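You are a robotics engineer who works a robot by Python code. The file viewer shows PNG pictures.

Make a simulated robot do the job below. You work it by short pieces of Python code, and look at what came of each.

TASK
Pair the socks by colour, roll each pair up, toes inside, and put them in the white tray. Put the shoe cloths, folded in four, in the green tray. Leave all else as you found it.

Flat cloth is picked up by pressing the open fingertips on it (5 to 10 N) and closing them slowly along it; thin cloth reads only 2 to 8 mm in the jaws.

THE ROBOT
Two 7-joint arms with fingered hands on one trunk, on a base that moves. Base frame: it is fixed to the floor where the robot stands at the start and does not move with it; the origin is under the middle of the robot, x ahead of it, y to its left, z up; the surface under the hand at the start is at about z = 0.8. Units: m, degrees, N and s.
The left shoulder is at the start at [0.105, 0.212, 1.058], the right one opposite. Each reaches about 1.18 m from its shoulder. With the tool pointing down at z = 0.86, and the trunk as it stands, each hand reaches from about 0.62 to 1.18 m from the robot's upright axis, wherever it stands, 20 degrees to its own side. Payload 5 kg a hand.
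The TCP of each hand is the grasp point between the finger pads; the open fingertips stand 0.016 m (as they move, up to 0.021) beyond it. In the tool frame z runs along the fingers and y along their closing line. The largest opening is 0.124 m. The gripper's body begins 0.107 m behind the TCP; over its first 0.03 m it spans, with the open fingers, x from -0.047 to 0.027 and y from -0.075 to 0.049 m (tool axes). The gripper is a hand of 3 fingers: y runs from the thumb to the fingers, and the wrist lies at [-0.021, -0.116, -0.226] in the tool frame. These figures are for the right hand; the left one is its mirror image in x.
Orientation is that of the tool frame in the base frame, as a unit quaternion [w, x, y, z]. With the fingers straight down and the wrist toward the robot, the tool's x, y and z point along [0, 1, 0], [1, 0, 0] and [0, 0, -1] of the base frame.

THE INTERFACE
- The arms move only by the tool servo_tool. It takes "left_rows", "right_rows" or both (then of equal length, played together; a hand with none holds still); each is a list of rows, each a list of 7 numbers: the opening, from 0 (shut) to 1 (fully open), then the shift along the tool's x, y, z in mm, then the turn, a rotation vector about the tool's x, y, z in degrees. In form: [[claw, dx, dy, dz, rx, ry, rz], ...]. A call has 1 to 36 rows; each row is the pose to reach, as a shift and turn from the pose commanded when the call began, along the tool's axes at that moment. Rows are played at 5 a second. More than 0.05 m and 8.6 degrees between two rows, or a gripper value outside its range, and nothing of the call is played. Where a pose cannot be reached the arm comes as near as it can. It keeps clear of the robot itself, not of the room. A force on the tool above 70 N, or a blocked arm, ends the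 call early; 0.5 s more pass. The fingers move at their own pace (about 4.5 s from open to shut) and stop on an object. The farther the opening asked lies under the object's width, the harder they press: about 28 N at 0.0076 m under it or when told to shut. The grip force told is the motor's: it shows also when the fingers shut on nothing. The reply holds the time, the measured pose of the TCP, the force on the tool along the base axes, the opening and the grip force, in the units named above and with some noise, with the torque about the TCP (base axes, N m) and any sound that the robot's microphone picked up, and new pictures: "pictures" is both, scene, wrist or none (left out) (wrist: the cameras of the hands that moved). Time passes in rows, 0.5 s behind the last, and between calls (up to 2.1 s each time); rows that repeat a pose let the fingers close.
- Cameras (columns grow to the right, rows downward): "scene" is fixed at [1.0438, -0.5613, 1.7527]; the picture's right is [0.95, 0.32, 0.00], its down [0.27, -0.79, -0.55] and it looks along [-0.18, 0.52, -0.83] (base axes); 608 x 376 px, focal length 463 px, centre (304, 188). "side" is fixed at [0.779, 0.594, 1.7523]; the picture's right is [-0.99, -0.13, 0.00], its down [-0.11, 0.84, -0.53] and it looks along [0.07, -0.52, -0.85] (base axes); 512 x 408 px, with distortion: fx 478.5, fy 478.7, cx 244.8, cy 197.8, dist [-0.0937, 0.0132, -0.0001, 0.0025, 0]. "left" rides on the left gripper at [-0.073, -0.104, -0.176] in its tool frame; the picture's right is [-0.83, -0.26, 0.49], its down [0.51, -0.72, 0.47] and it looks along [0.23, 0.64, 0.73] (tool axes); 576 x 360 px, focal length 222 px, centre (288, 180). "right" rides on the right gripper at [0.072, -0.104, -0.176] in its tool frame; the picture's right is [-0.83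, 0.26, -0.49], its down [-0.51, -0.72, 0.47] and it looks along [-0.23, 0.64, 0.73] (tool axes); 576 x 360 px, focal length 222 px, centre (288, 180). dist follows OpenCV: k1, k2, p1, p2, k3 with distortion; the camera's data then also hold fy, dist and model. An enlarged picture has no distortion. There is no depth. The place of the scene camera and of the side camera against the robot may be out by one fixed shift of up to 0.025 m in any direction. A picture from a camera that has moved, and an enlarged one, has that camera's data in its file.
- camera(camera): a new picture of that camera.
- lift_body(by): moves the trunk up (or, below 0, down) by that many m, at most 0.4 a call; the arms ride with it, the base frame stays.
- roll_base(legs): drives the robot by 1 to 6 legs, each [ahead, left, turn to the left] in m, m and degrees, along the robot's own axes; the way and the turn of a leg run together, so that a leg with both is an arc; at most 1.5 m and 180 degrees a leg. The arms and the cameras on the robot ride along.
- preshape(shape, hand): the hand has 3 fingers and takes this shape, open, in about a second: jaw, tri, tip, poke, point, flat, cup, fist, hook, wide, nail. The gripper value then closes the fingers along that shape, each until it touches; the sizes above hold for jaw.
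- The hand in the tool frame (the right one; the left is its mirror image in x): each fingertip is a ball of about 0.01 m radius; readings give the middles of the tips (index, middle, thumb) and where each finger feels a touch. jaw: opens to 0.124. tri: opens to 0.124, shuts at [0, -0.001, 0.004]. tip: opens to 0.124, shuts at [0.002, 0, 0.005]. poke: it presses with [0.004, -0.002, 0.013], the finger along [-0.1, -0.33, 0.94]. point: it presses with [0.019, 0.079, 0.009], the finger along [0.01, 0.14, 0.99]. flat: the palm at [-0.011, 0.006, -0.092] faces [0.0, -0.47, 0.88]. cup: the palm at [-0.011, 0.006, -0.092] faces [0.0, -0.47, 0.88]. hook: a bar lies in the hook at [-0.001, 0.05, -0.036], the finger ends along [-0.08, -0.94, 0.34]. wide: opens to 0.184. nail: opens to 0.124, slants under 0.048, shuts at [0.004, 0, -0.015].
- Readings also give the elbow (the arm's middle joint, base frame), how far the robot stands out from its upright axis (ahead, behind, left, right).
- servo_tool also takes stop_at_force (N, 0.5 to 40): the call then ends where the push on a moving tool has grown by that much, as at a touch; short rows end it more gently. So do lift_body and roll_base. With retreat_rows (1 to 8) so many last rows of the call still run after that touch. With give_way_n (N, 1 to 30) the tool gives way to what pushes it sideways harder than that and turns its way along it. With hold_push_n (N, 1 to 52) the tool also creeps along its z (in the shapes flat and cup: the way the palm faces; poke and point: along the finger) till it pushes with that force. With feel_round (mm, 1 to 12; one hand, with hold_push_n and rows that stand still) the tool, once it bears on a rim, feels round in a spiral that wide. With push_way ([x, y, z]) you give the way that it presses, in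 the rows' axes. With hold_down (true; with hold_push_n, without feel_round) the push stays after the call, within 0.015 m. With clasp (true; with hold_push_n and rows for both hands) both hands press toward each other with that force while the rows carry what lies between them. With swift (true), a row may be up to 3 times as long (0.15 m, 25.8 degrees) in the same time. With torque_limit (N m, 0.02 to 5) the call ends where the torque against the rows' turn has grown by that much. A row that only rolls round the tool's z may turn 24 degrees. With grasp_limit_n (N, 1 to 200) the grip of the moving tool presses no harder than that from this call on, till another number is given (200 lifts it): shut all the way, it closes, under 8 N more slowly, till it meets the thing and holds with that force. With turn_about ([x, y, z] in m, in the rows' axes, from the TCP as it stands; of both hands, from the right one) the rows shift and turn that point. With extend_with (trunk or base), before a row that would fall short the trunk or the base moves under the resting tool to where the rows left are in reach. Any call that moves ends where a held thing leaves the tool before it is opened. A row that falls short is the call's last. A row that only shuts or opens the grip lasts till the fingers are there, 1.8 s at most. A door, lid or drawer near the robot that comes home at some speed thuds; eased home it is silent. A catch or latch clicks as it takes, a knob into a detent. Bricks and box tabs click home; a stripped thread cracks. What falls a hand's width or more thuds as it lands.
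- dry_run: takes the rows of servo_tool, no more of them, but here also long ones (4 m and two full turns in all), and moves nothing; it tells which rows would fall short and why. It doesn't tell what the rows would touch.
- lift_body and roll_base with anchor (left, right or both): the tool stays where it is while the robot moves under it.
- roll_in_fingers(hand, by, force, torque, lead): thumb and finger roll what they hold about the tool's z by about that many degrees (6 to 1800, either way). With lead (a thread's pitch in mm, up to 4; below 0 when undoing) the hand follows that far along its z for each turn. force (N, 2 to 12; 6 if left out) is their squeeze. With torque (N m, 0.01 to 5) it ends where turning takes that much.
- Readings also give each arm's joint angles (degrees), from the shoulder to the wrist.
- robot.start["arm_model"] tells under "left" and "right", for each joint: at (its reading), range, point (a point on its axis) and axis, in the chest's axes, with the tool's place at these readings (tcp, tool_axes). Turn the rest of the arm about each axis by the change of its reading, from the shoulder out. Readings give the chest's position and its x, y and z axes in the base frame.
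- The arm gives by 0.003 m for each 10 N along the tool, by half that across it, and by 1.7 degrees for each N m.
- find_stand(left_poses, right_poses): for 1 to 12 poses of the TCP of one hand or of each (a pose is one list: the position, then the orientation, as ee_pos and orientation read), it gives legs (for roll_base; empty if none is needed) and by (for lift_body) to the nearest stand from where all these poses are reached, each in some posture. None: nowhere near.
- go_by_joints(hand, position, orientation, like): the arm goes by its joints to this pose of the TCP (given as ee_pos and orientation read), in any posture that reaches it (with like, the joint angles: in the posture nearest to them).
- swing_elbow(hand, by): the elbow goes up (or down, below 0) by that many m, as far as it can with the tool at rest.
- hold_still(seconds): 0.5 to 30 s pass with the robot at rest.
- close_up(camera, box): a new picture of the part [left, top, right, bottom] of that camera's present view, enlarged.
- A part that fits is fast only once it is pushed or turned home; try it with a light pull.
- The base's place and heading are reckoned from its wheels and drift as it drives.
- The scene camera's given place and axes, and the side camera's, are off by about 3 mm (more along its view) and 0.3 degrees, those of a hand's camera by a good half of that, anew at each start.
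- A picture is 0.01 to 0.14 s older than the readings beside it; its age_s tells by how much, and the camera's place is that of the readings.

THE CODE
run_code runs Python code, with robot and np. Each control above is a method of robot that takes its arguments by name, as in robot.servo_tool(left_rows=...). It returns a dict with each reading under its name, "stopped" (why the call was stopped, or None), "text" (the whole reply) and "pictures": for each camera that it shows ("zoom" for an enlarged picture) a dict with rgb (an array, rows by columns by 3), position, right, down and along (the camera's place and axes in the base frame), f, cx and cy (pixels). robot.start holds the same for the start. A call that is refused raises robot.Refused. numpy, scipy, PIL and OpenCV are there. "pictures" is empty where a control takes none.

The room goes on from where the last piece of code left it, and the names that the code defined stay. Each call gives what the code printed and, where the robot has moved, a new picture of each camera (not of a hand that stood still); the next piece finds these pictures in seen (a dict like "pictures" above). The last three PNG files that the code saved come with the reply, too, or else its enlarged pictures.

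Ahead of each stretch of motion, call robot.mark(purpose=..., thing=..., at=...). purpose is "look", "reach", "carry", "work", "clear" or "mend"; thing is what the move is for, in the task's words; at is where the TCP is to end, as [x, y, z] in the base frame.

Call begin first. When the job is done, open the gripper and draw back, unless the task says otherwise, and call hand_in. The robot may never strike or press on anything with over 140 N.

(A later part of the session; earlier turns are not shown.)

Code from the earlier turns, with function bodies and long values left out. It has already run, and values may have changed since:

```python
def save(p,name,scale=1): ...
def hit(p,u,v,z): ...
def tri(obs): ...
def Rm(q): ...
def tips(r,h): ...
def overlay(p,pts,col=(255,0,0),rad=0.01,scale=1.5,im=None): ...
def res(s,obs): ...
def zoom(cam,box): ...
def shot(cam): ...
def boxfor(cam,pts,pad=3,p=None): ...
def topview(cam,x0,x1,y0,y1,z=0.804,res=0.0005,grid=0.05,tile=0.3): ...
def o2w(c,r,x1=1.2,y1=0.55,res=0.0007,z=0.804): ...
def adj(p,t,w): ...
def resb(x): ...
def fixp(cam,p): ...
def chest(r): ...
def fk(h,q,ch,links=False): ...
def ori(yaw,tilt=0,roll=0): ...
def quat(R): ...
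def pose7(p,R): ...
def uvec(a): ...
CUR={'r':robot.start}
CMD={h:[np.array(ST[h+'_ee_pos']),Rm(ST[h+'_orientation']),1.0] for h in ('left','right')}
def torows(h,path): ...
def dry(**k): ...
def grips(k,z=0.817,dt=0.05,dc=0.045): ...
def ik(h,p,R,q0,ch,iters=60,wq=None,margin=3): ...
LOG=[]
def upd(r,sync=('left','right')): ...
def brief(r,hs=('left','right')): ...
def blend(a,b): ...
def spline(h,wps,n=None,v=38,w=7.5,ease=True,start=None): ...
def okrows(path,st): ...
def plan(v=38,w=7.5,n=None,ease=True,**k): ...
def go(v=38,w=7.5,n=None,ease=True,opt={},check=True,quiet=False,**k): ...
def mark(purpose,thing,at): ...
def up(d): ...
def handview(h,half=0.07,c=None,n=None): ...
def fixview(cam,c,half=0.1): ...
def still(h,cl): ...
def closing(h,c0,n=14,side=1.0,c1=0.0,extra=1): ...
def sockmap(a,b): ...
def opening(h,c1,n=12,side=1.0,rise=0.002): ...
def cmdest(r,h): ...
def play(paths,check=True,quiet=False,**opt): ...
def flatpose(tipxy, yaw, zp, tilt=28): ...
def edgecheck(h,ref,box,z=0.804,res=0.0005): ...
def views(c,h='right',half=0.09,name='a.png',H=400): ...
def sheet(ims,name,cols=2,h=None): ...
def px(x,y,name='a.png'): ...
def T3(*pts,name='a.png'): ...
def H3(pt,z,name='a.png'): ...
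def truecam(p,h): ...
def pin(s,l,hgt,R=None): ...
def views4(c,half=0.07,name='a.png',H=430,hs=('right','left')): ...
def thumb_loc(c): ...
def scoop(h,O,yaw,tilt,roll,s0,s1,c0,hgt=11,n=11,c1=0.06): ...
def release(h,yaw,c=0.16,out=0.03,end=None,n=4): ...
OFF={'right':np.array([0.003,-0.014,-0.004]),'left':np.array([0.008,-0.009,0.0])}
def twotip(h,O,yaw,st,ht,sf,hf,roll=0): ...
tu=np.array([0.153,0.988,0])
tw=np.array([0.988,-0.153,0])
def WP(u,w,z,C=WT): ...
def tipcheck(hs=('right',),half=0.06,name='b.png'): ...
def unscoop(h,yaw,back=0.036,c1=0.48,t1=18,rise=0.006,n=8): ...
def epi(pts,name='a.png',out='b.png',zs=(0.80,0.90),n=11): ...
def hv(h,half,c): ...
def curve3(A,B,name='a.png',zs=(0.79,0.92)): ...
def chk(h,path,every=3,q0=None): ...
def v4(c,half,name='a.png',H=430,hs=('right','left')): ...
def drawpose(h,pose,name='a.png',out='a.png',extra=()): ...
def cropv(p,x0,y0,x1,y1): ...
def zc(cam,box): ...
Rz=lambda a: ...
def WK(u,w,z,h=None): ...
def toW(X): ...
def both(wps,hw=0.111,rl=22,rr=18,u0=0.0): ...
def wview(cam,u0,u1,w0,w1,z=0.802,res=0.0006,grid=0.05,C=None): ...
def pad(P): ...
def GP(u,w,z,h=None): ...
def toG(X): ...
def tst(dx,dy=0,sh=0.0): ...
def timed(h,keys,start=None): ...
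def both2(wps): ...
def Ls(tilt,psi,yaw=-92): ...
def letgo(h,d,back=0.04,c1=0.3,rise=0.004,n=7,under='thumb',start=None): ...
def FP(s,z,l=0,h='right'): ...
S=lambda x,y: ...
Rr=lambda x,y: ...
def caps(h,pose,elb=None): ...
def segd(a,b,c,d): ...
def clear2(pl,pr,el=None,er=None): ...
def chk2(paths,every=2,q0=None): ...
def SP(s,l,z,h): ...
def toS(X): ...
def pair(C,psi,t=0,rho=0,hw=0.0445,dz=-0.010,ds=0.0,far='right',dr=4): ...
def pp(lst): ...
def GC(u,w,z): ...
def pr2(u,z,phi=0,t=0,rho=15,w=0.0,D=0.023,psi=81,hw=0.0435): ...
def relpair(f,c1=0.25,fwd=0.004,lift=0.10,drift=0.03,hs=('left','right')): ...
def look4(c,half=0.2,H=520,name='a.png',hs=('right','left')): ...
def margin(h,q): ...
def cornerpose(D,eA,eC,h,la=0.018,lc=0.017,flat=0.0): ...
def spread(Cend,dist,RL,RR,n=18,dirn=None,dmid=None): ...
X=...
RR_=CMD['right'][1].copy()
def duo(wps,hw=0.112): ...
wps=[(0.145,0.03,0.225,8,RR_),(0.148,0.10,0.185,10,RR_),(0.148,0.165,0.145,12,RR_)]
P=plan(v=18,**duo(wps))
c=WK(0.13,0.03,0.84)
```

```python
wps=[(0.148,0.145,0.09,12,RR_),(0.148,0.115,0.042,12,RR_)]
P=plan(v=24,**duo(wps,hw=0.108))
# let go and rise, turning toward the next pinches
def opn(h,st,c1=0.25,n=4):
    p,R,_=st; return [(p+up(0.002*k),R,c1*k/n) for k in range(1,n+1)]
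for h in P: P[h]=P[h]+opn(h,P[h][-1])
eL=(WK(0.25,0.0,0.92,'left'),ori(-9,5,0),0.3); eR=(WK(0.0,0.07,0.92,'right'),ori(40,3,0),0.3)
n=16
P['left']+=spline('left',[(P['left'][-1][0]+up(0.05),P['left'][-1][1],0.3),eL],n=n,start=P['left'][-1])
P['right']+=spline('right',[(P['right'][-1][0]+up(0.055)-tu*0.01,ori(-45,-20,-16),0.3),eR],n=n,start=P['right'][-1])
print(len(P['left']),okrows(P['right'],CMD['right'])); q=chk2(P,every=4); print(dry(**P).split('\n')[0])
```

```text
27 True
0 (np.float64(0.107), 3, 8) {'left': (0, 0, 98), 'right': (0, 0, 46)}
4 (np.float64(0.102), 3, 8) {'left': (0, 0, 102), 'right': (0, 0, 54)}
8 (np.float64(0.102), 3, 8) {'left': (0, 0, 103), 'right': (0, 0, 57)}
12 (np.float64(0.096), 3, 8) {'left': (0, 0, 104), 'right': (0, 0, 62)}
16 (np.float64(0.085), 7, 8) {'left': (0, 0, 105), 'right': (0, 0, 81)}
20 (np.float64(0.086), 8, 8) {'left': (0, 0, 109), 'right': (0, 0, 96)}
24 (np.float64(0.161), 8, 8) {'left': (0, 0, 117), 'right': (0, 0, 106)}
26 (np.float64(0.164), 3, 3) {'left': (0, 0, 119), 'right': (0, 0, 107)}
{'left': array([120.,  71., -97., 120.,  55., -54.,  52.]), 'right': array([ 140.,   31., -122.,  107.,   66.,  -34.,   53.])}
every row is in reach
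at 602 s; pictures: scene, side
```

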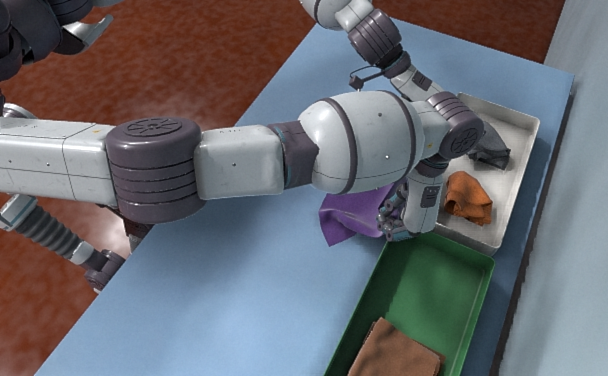

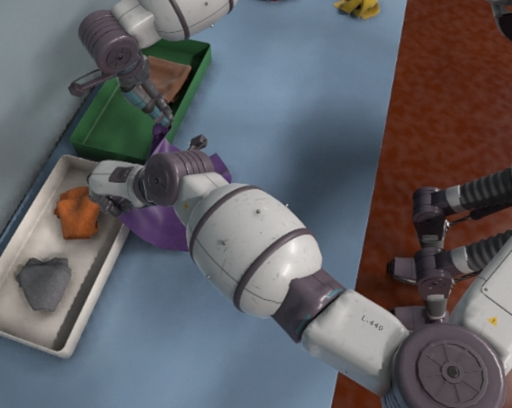

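```python
mark('mend','purple shoe cloth',eR[0])
r=play(P,check=False)
c=WK(0.12,0.04,0.81)
V=look4(c,0.17,H=500)
save(np.vstack([np.hstack([wview(cm,-0.08,0.32,-0.08,0.19,res=0.0006) for cm in cms]) for cms in (('scene','side'),('left','right'))]),'b.png')
```

```text
t 607.9 stopped: None
  left [0.9303, 0.1738, 0.9229] w 0.035 gf 0.0 F [0.2, -0.1, 0.2] q [119.9, 71.3, -95.9, 119.9, 54.5, -54.3, 51.7] elb [0.4838, 0.522, 1.184]
  right [0.9633, -0.0948, 0.9162] w 0.0353 gf 0.1 F [0.7, -0.1, -0.1] q [136.5, 32.3, -116.8, 107.3, 65.8, -37.4, 50.8] elb [0.7069, -0.571, 1.2891]
   left joints allow a turn about the tool's z of: [210.0, -120.0] | right joints allow a turn about the tool's z of: [140.0, -10.0]
at 608 s; pictures: scene, right, left, side, a.png, b.png
```

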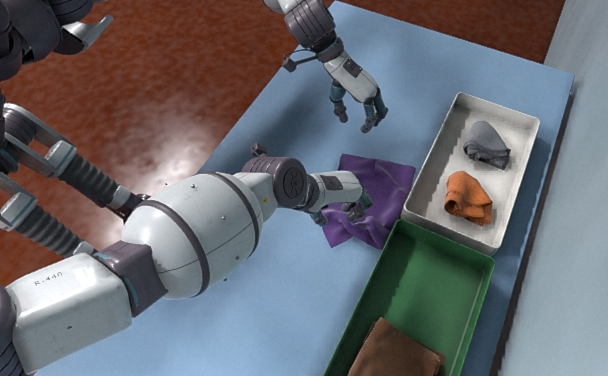

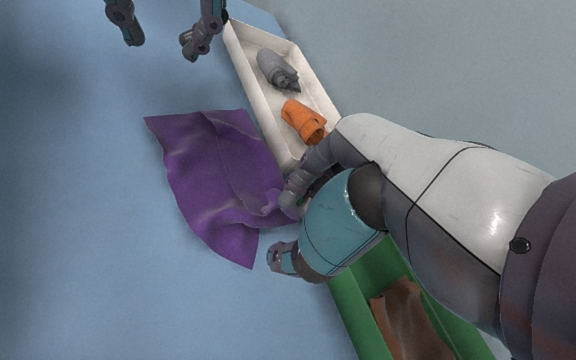

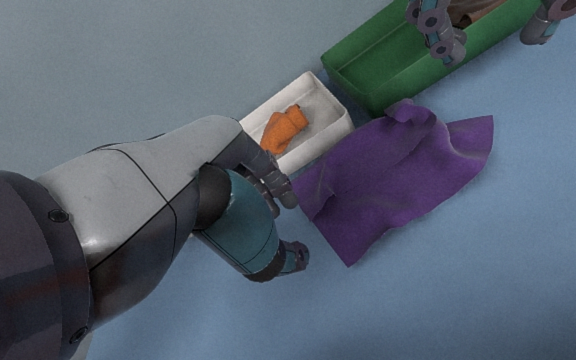

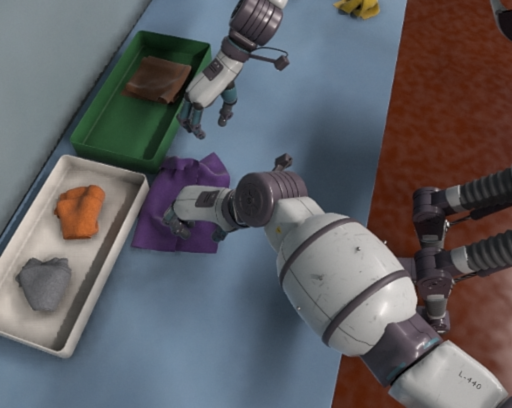

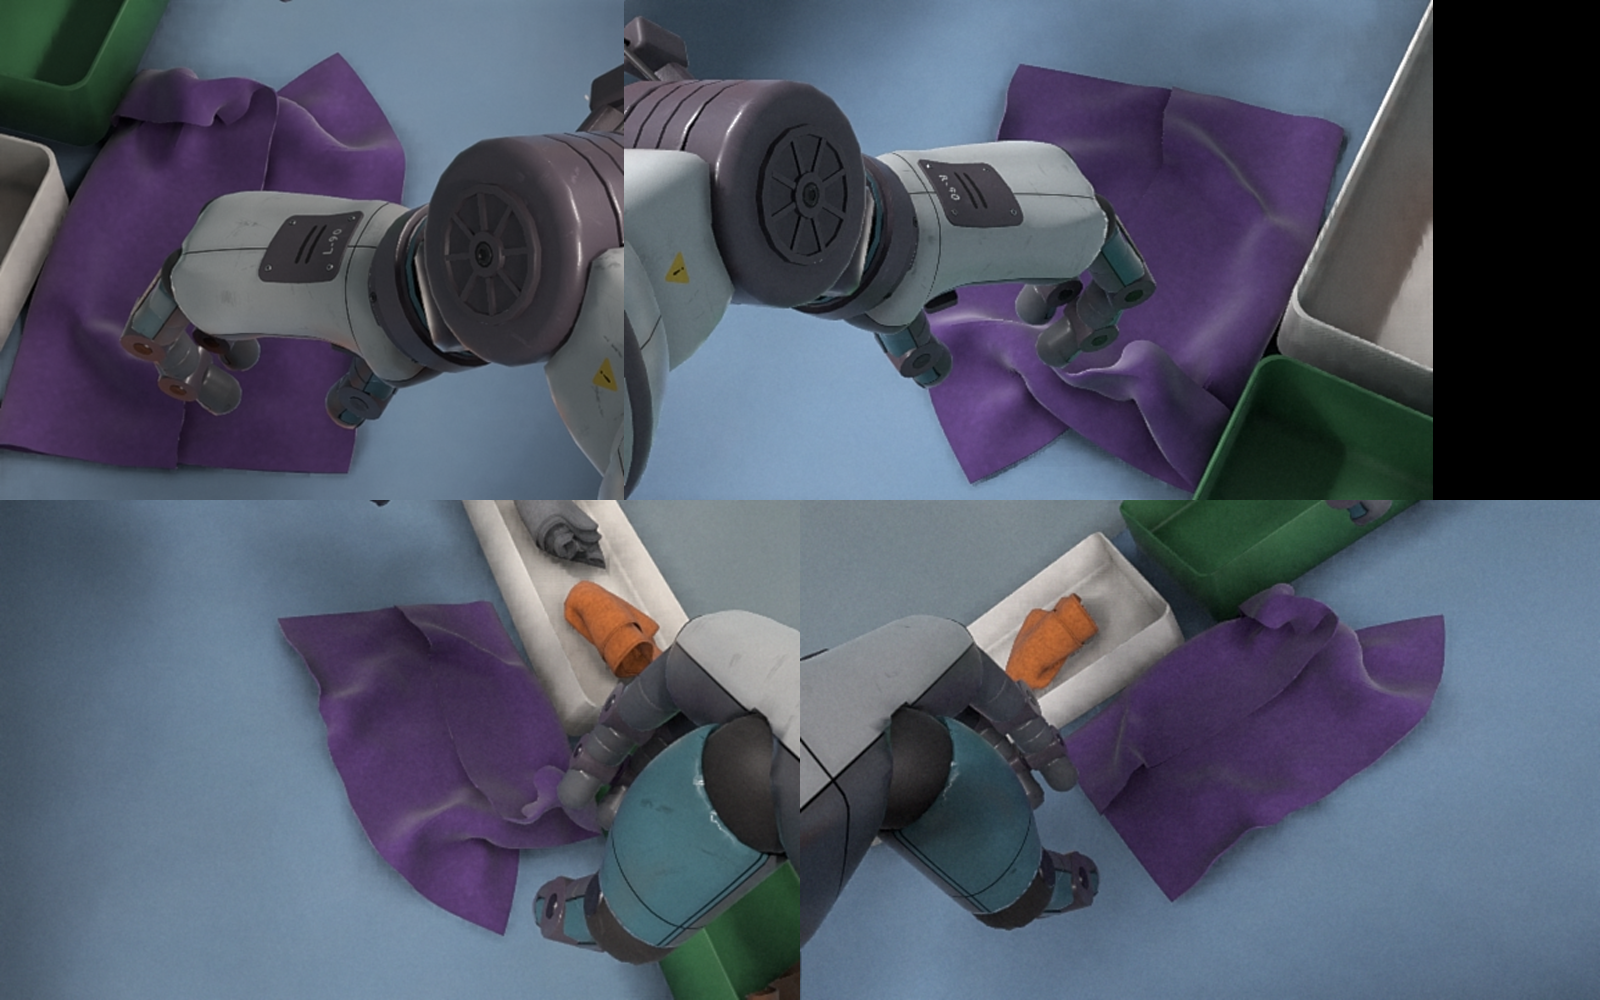

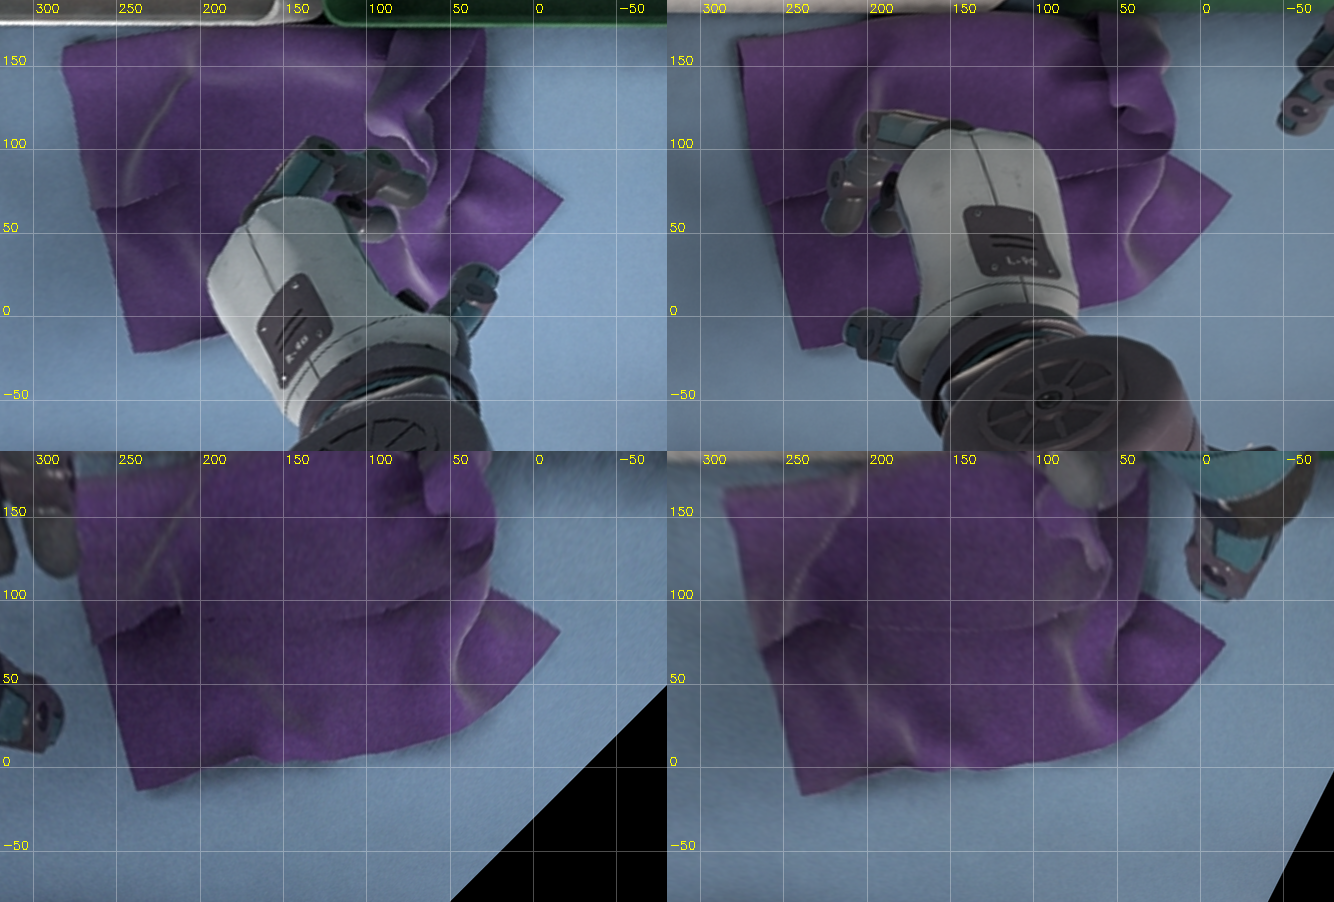

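```python
def W2(u,w): return WK(u/1000,w/1000,0.8)[:2]
def wedge(h,O,yaw,back=0,zt=10.5,tilt=5,mat=48,gap=10,roll=0):
    """thumb ball `gap` mm outside the edge point O, fingers `mat` mm inside"""
    d=mat+gap; return twotip(h,O,yaw,-gap-back,zt,mat-back,zt+d*np.sin(np.radians(tilt)),roll)
OR_=W2(-3,61); OL_=W2(220,-13); yR=44; yL=4
a=wedge('right',OR_,yR,back=22,zt=24); b=wedge('left',OL_,yL,back=6,zt=24)
mark('reach','purple shoe cloth',a[0])
r=go(v=22,right=[a],left=[b])
V=[hv('right',0.055,np.r_[OR_,0.8]),hv('left',0.055,np.r_[OL_,0.8])]
sheet(V,'a.png',h=480); drawpose('right',wedge('right',OR_,yR),extra=[('left',wedge('left',OL_,yL))])
save(np.hstack([wview('right',-0.05,0.07,0.02,0.14,z=0.80,res=0.0002,grid=0.02),wview('left',0.17,0.29,-0.05,0.07,z=0.80,res=0.0002,grid=0.02)]),'b.png')
```

```text
t 609.8 stopped: None
  right [0.9508, -0.0987, 0.8252] w 0.0353 gf 0.0 F [0.2, -0.4, 0.3] q [127.1, 33.3, -117.8, 106.6, 52.5, -32.3, 53.4] elb [0.7129, -0.579, 1.2249]
  left [0.925, 0.1457, 0.83] w 0.035 gf 0.2 F [0.0, -0.6, 0.1] q [112.3, 65.0, -100.2, 120.4, 35.9, -60.7, 77.2] elb [0.5272, 0.499, 1.154]
   left joints allow a turn about the tool's z of: [230.0, -110.0] | right joints allow a turn about the tool's z of: [140.0, -10.0]
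at 610 s; pictures: scene, right, left, side, a.png, b.png
```

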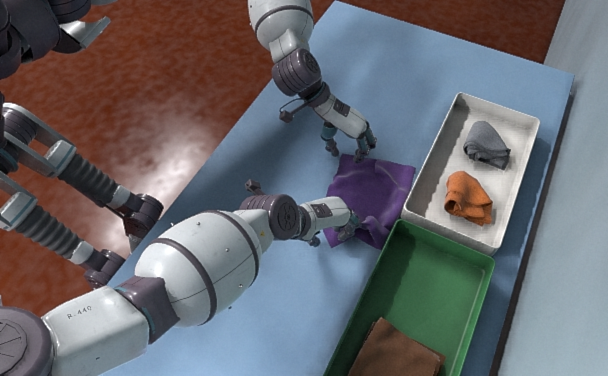

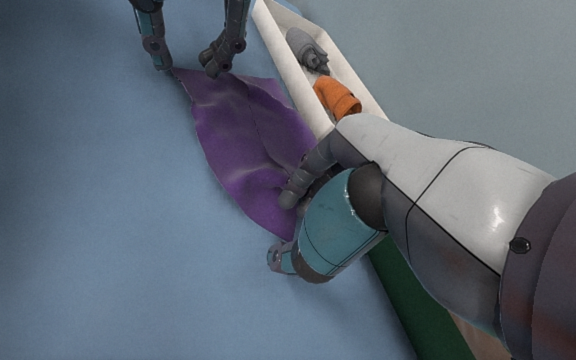

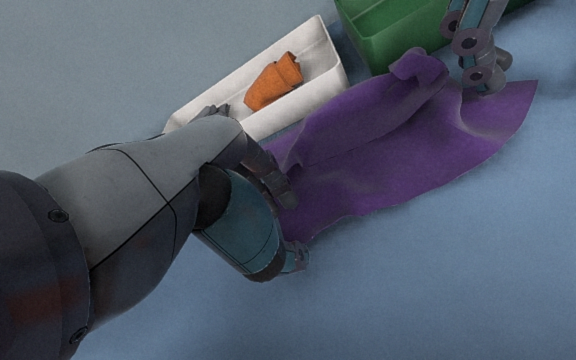

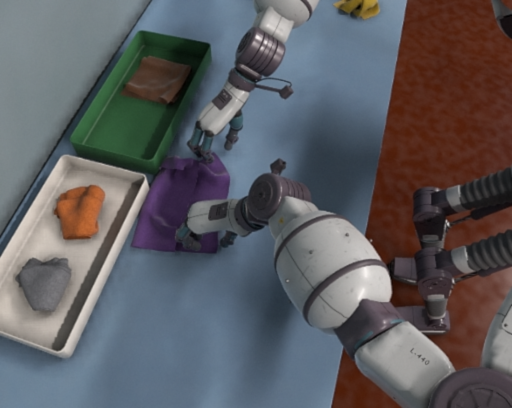

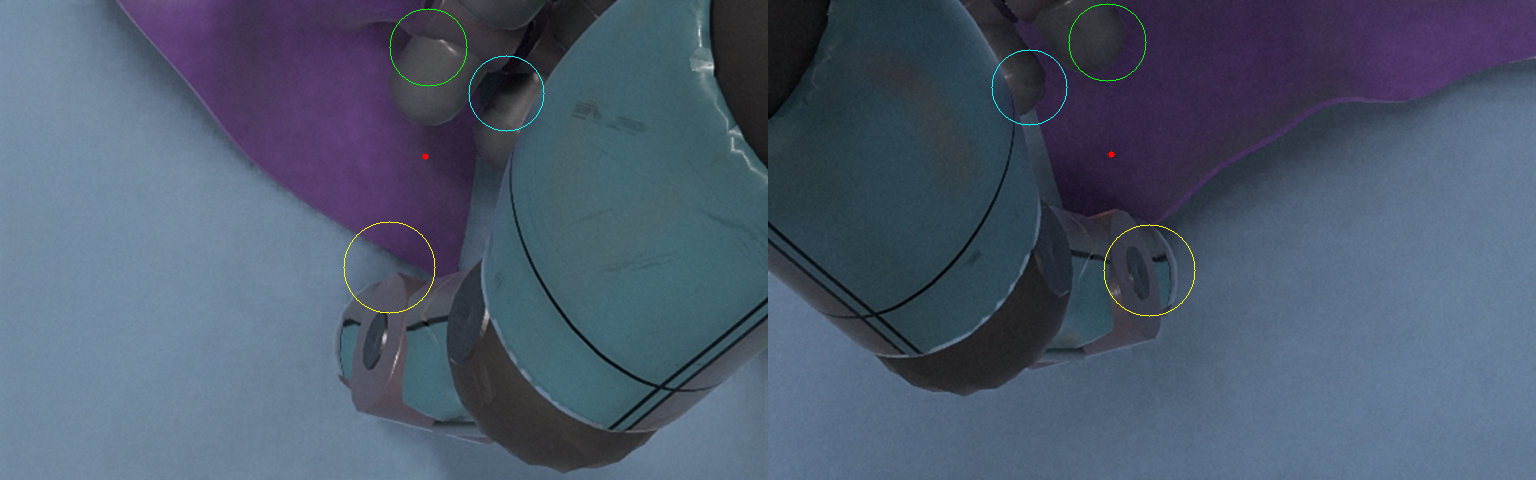

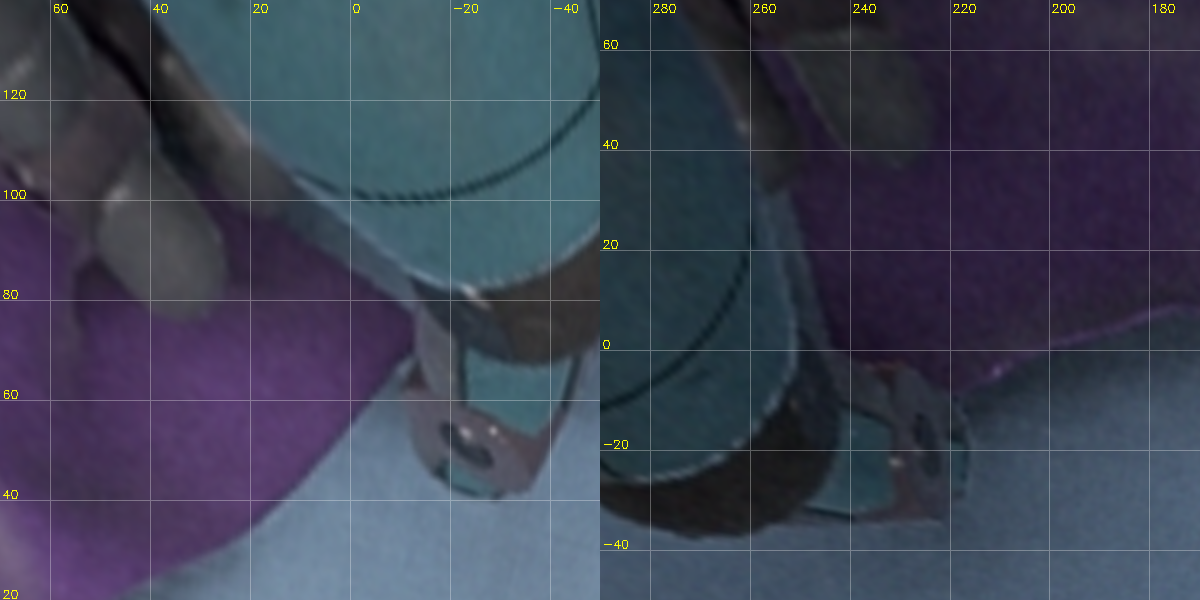

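```python
OR_=W2(-2,59.5); OL_=W2(221,-12)
P=plan(n=6,right=[wedge('right',OR_,yR,back=14,zt=14.5,tilt=4),wedge('right',OR_,yR,back=0,zt=13,tilt=4,mat=47)],left=[wedge('left',OL_,yL,back=2,zt=18),wedge('left',OL_,yL,zt=13.5,tilt=4,mat=47)])
play(P,check=False,quiet=True)
cR=CMD['right'][2]; cL=CMD['left'][2]
r=play({'left':still('left',[cL]*3)+closing('left',cL,9,1.0,extra=2),'right':still('right',[cR]*3)+closing('right',cR,9,1.0,extra=2)},check=False,hold_push_n=5)
V=[hv('right',0.055,CMD['right'][0]-OFF['right']),hv('left',0.055,CMD['left'][0]-OFF['left']),fixview('side',CMD['right'][0],0.05),fixview('scene',CMD['left'][0],0.05)]
sheet(V,'a.png',h=420)
```

```text
t 615.0 stopped: None
  left [0.947, 0.1491, 0.8185] w 0.0022 gf 27.9 F [-0.1, 0.8, 4.1] q [111.3, 63.0, -99.5, 116.1, 37.2, -59.1, 75.2] elb [0.5401, 0.4913, 1.1477]
  right [0.9758, -0.0703, 0.8101] w 0.0047 gf 28.0 F [-1.2, -0.6, 5.3] q [125.4, 28.4, -117.3, 100.3, 55.6, -31.5, 51.1] elb [0.7321, -0.542, 1.215]
   left_mean force: [-0.79, -0.65, 5.13] | right_mean force: [-0.87, -0.38, 5.07] | left joints allow a turn about the tool's z of: [220.0, -110.0] | right joints allow a turn about the tool's z of: [150.0, -10.0]
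at 615 s; pictures: scene, right, left, side, a.png
```

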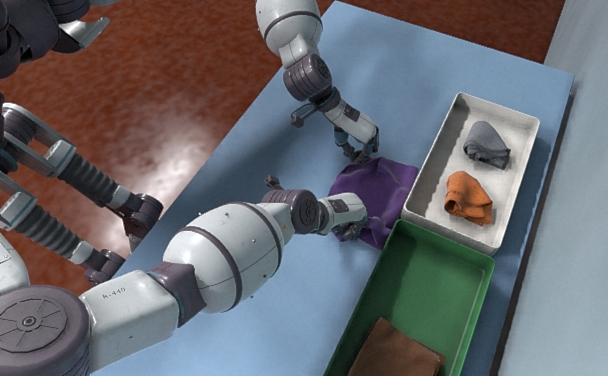

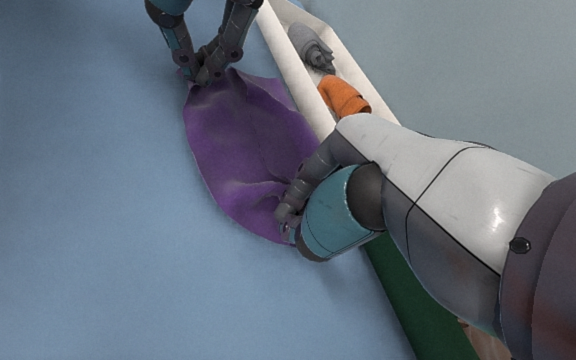

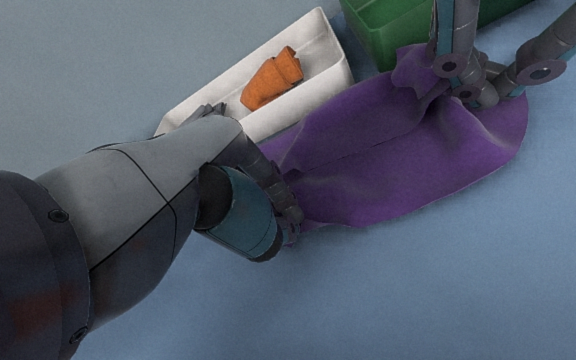

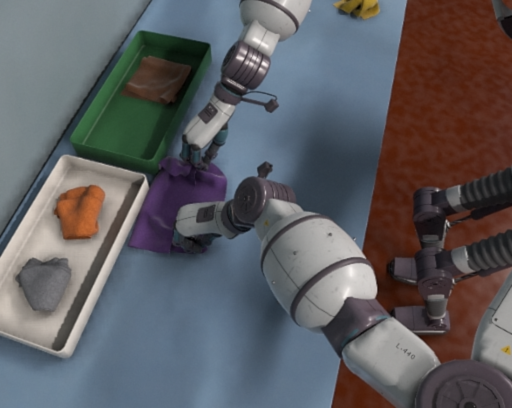

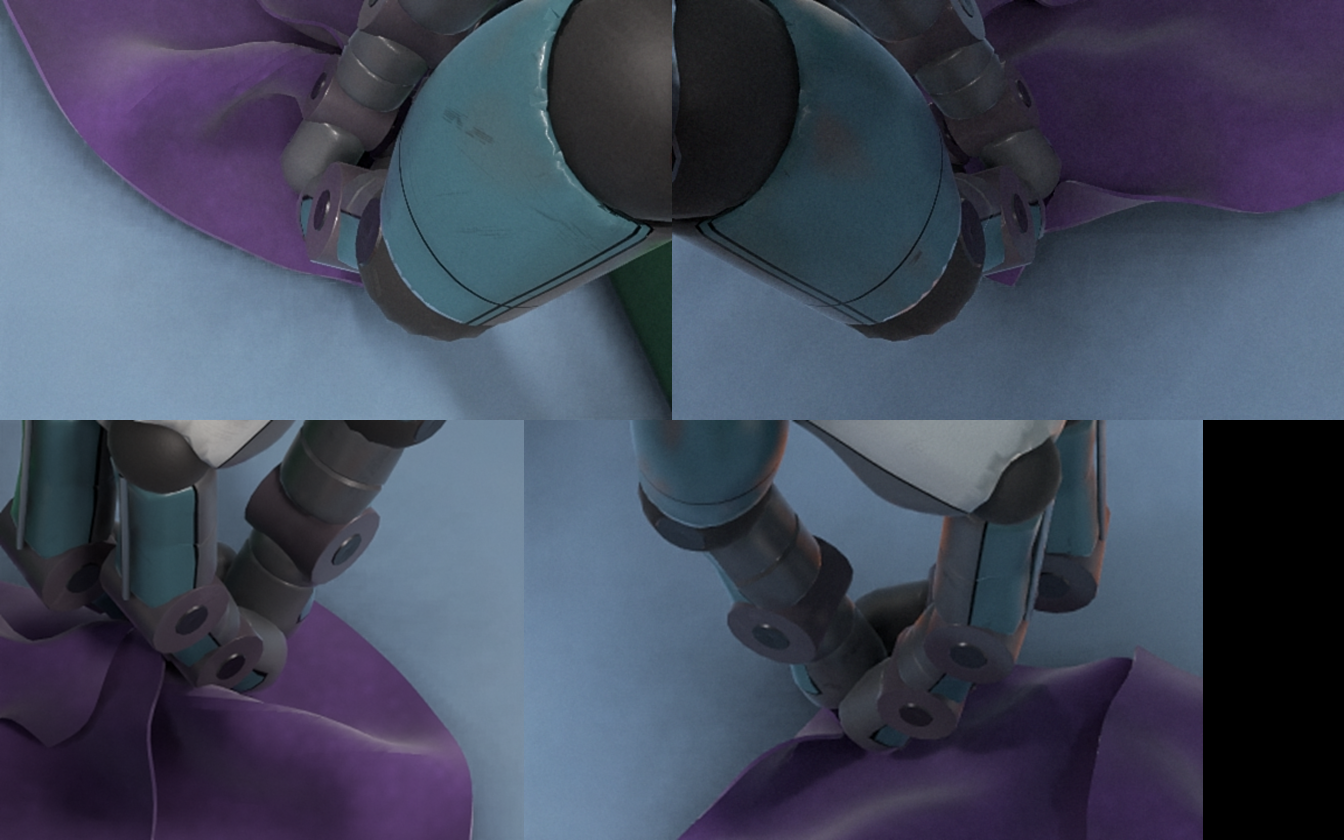

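```python
mark('carry','purple shoe cloth',CMD['right'][0]+up(0.035))
r=go(v=10,right=[(CMD['right'][0]+up(0.035)-tw*0.01,ori(38,4),0)],left=[(CMD['left'][0]+up(0.035)-tw*0.003,ori(4,4),0)])
V=[hv('right',0.055,CMD['right'][0]-OFF['right']),hv('left',0.055,CMD['left'][0]-OFF['left']),fixview('side',CMD['right'][0],0.06),fixview('scene',CMD['left'][0],0.06)]
sheet(V,'a.png',h=420)
```

```text
t 616.2 stopped: stopped in row 4 (left hand): the held thing left the tool; the commanded pose is now the measured one
  right [0.9697, -0.07, 0.8312] w 0.0037 gf 0.0 F [0.0, 0.0, 0.1] q [125.7, 29.5, -114.8, 103.2, 52.9, -36.8, 56.7] elb [0.728, -0.55, 1.218]
  left [0.9449, 0.1497, 0.84] w 0.0006 gf 28.0 F [-0.1, 0.0, 0.2] q [112.5, 63.8, -98.3, 117.3, 39.4, -60.7, 73.7] elb [0.536, 0.494, 1.1552]
   left joints allow a turn about the tool's z of: [220.0, -110.0] | right joints allow a turn about the tool's z of: [140.0, -20.0] | stopped in row 4 (left hand): the held thing left the tool; the commanded pose is now the measured one
at 616 s; pictures: scene, right, left, side, a.png
```

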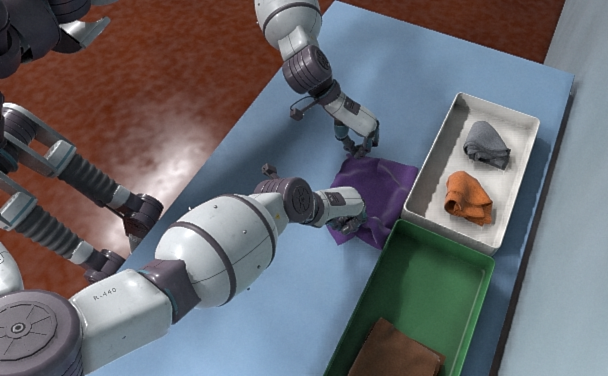

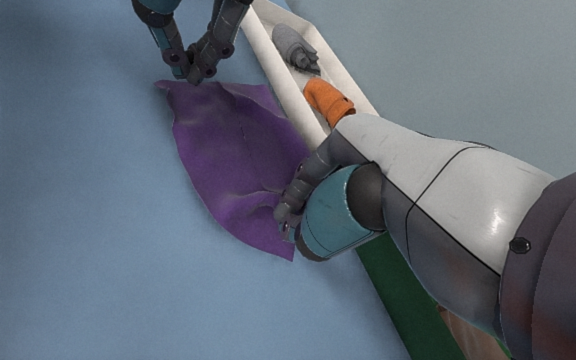

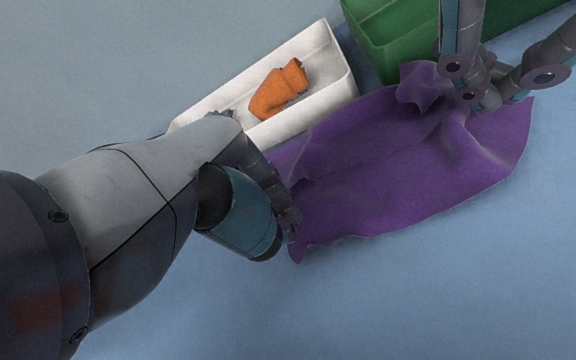

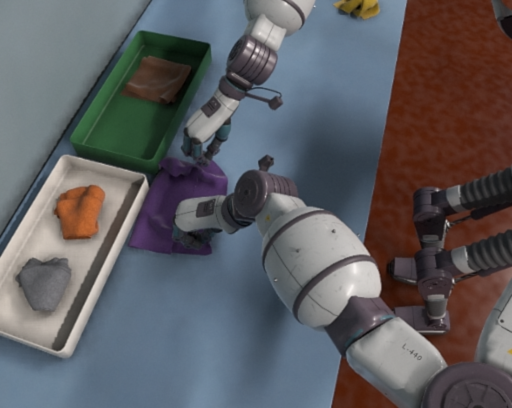

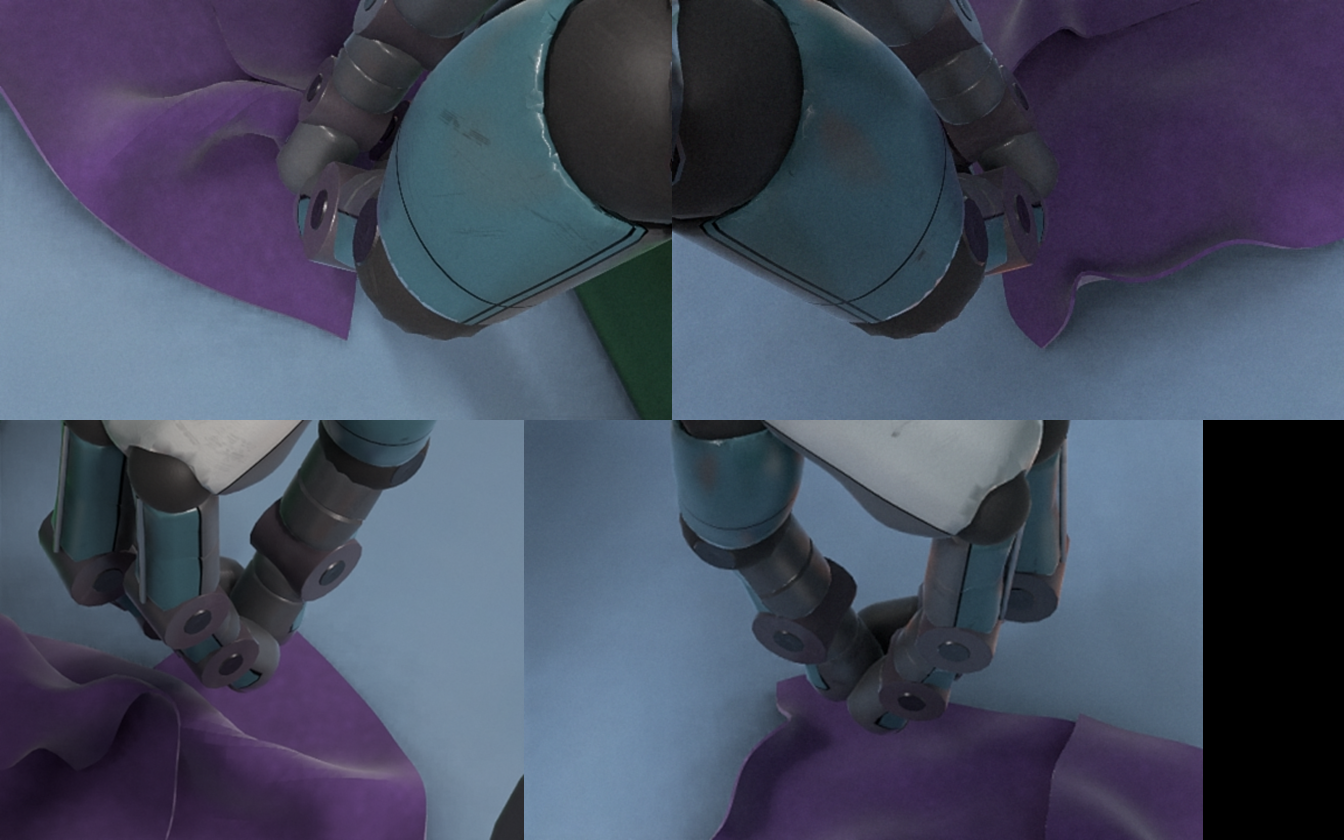

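```python
save(np.vstack([np.hstack([wview(cm,-0.04,0.10,0.0,0.14,z=0.801,res=0.0003,grid=0.02) for cm in ('right','left','side')]),np.hstack([wview(cm,0.15,0.29,-0.04,0.10,z=0.801,res=0.0003,grid=0.02) for cm in ('left','right','scene')])]),'b.png')
print(CUR['r']['left_fingertips'],CUR['r']['right_fingertips'])
for r_ in LOG[-3:]: print(r_['text'][:1500] if r_ is LOG[-2] else '')
```

```text
[[-0.0052, 0.0089, 0.0039], [0.0145, 0.0037, 0.0019], [0.0012, -0.0038, 0.0003]] [[0.0079, 0.009, 0.0036], [-0.0149, 0.0056, 0.0017], [-0.0009, -0.0005, 0.0001]]

time_s: 615.0
left_ee_pos: [0.947, 0.1491, 0.8185]
left_orientation: [0.025, 0.682, 0.73, 0.027]
left_contact_force: [-0.1, 0.8, 4.1]
left_mean force: [-0.79, -0.65, 5.13]
left_ft_torque: [-0.02, -0.03, 0.0]
left_width: 0.0022
left_gripper_force: 27.9
left_shape: jaw
left_fingertips: [[-0.0088, 0.009, 0.0035], [0.0145, 0.0056, 0.0016], [0.0012, -0.0038, 0.0003]]
left_joint angles: [111.3, 63.0, -99.5, 116.1, 37.2, -59.1, 75.2]
left_elbow: [0.5401, 0.4913, 1.1477]
right_ee_pos: [0.9758, -0.0703, 0.8101]
right_orientation: [0.014, 0.39, 0.92, 0.033]
right_contact_force: [-1.2, -0.6, 5.3]
right_mean force: [-0.87, -0.38, 5.07]
right_ft_torque: [0.14, -0.03, 0.02]
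right_width: 0.0047
right_gripper_force: 28.0
right_shape: jaw
right_fingertips: [[0.0077, 0.0099, 0.0033], [-0.0147, 0.0062, 0.0012], [-0.0009, -0.0005, 0.0001]]
right_joint angles: [125.4, 28.4, -117.3, 100.3, 55.6, -31.5, 51.1]
right_elbow: [0.7321, -0.542, 1.215]
left joints allow a turn about the tool's z of: [220.0, -110.0]
right joints allow a turn about the tool's z of: [150.0, -10.0]
trunk travel left (down, up): [-0.385, 0.179]
robot x, y, heading: [0.2147, -0.1296, -0.1]
stands out: [0.82, 0.28, 0.7, 0.5]
chest position: [0.2775, -0.1313, 1.2036]
chest axes: [[0.8625, 0.0006, -0.506], [-0.0006, 1.0, 0.0002], [0.506, 0.0001, 0.8625]]
at 616 s; pictures: b.png
```

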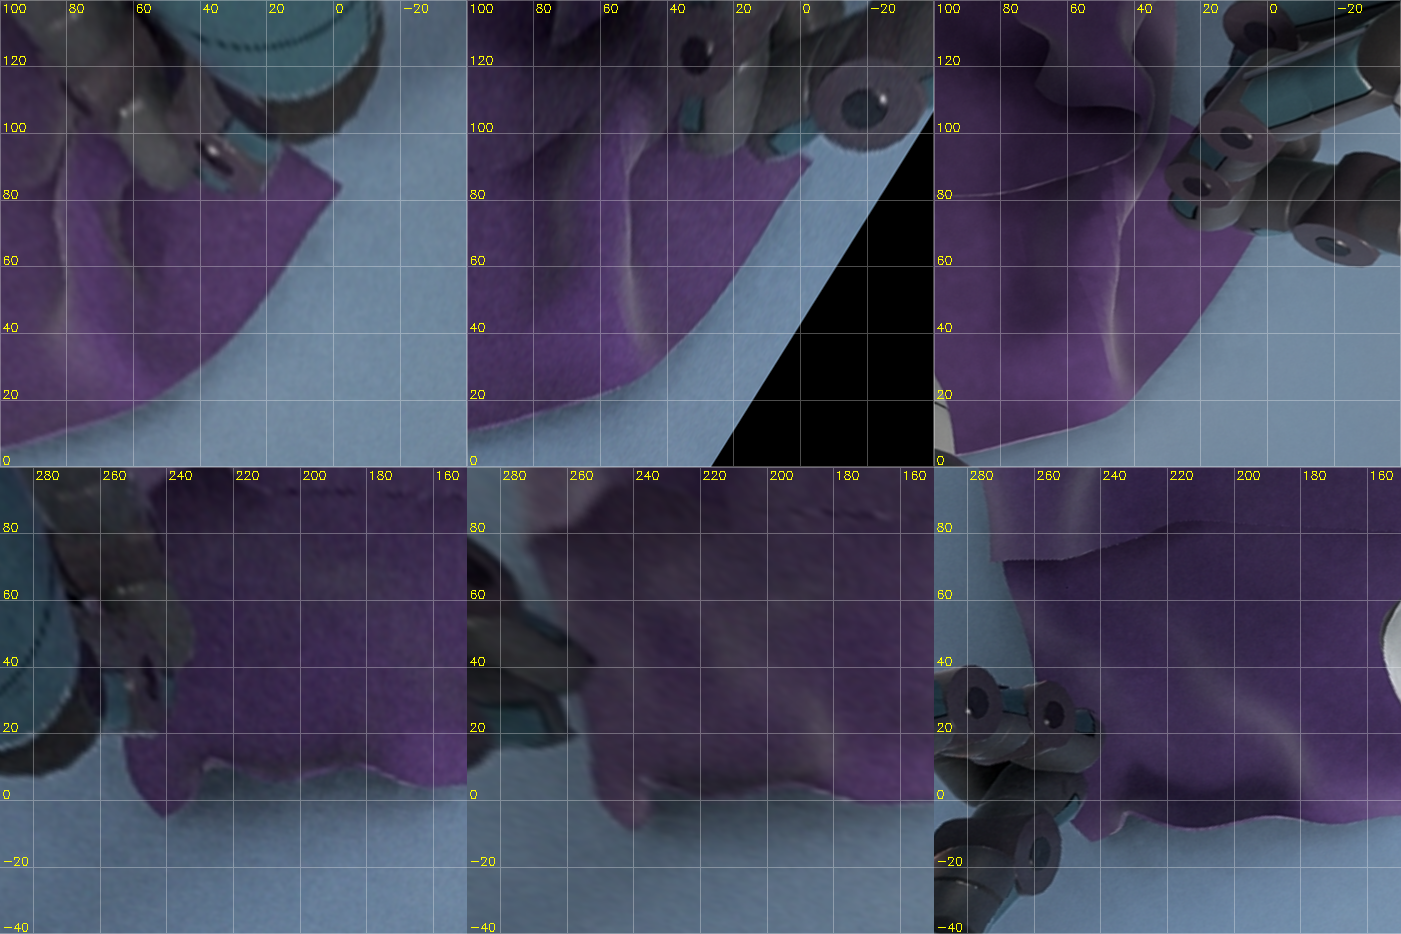

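```python
def flatp(h,O,yaw,st,base=60,zt=12.2,tilt=0.5,roll=0): return twotip(h,O,yaw,st,zt,st+base,zt+base*np.sin(np.radians(tilt)),roll)
OR_=W2(9,68); yR=46; OL_=W2(230,7); yL=4
for h in ('left','right'): CMD[h][2]=0.0
mark('mend','purple shoe cloth',flatp('right',OR_,yR,-38)[0])
P=dict(right=timed('right',[(5,*flatp('right',OR_,yR,-38,62,30,-4)),(9,*flatp('right',OR_,yR,-42,62,19.5,-5))]),left=timed('left',[(5,*flatp('left',OL_,yL,5,58,26)),(9,*flatp('left',OL_,yL,5,58,18.5))]))
r=play(P,check=False,quiet=True)
rows=still('right',[CMD['right'][2]]*2)+[(CMD['right'][0]-uvec(yR)*d,CMD['right'][1],CMD['right'][2]) for d in (0.005,0.012,0.020,0.028,0.035,0.040)]
r=play({'right':rows},check=False,hold_push_n=4); print(r['right_ft_torque'])
save(np.vstack([np.hstack([wview(cm,-0.07,0.07,0.0,0.14,z=0.801,res=0.0003,grid=0.02) for cm in ('right','left','side')]),np.hstack([wview(cm,0.15,0.29,-0.04,0.10,z=0.801,res=0.0003,grid=0.02) for cm in ('left','right','scene')])]),'b.png')
```

```text
t 620.4 stopped: None
  right [0.9278, -0.1214, 0.8158] w 0.0412 gf 0.1 F [0.3, 0.2, 1.8] q [129.4, 31.8, -120.6, 105.5, 68.0, -35.7, 40.7] elb [0.716, -0.568, 1.248]
   right joints allow a turn about the tool's z of: [140.0, -10.0]
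[0.1, -0.01, 0.02]
at 621 s; pictures: scene, right, left, side, b.png
```

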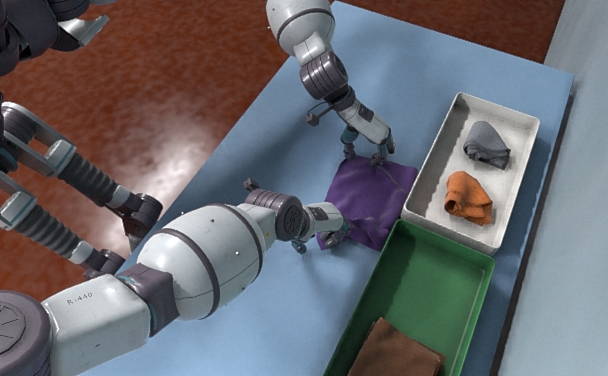

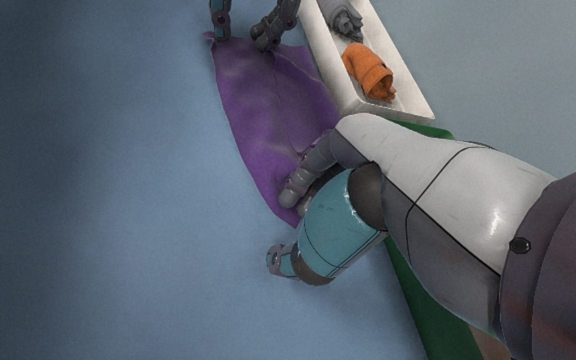

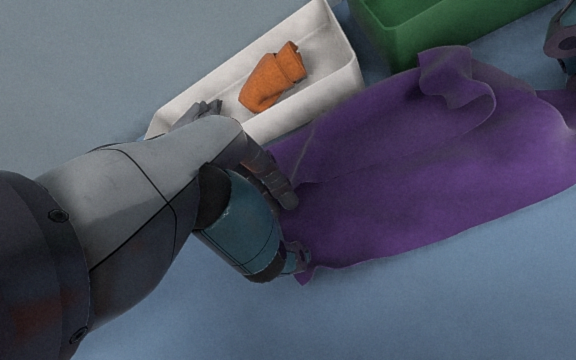

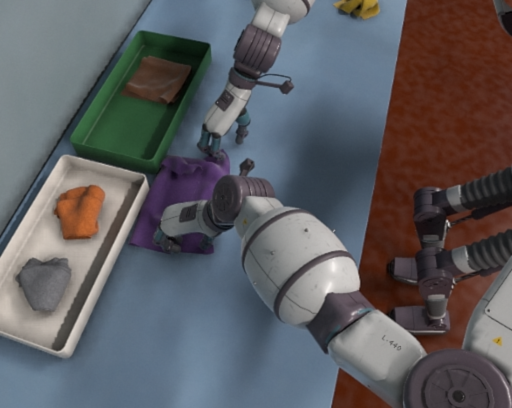

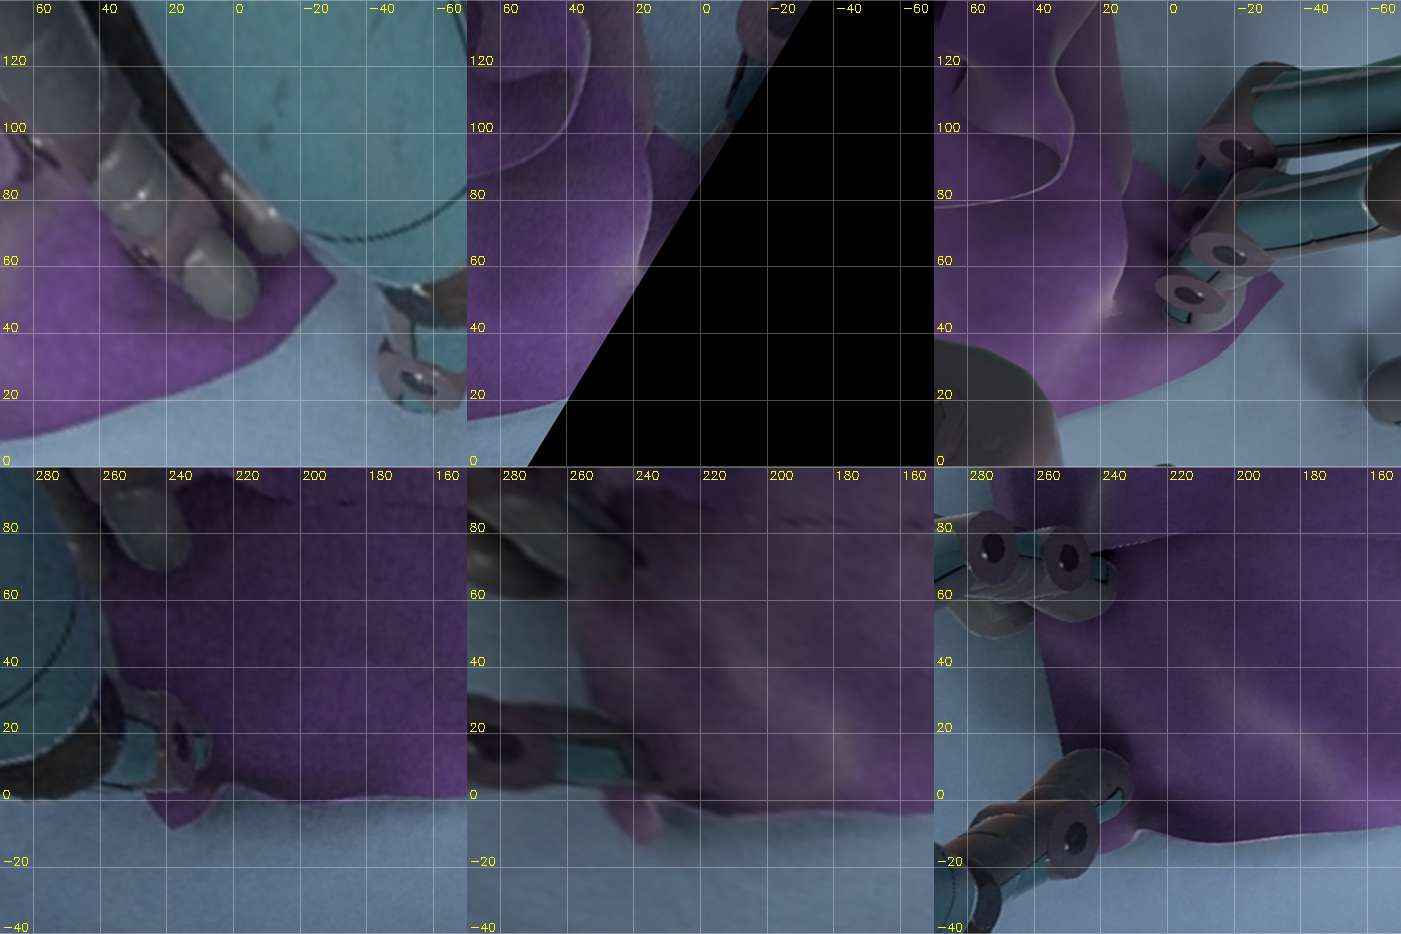

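```python
mark('reach','purple shoe cloth',flatp('left',W2(229,4),yL,5,58)[0])
a=flatp('left',W2(229,4),yL,5,58,17.5); play({'left':[a]},check=False,quiet=True)
cL=a[2]
r=play({'left':still('left',[cL]*3)},check=False,hold_push_n=7); print(r['left_ft_torque'])
r=play({'left':closing('left',cL,11,-0.8,extra=2)},check=False,hold_push_n=7); print(r['left_ft_torque'],r['left_fingertips'])
V=[hv('left',0.055,CMD['left'][0]-OFF['left']),fixview('scene',CMD['left'][0],0.05),hv('right',0.05,CMD['left'][0]-OFF['left']),fixview('side',CMD['left'][0],0.05)]
sheet(V,'a.png',h=420)
```

```text
t 622.4 stopped: None
  left [0.9647, 0.1532, 0.8206] w 0.036 gf 0.0 F [-0.4, -0.3, 7.8] q [111.1, 60.9, -98.1, 111.3, 44.0, -59.0, 69.7] elb [0.554, 0.481, 1.152]
   left_mean force: [-0.07, -0.15, 5.12] | left_touch: [-, -, [-0.0039, -0.0333, 0.016]] | right_mean force: [0.41, -0.12, 2.61] | left joints allow a turn about the tool's z of: [210.0, -120.0]
[0.06, 0.23, 0.02]
t 625.5 stopped: None
  left [0.9534, 0.1526, 0.819] w 0.0065 gf 28.2 F [1.1, -0.2, 8.2] q [110.4, 62.0, -97.9, 113.2, 42.5, -59.3, 70.9] elb [0.546, 0.486, 1.1501]
   left_mean force: [0.74, -0.98, 7.98] | right_mean force: [0.07, -0.17, 2.3] | left joints allow a turn about the tool's z of: [220.0, -120.0]
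[-0.06, -0.08, 0.01] [[-0.0081, 0.012, 0.0045], [0.0152, 0.0089, 0.0024], [-0.0006, -0.0048, 0.0007]]
at 625 s; pictures: scene, left, side, a.png
```

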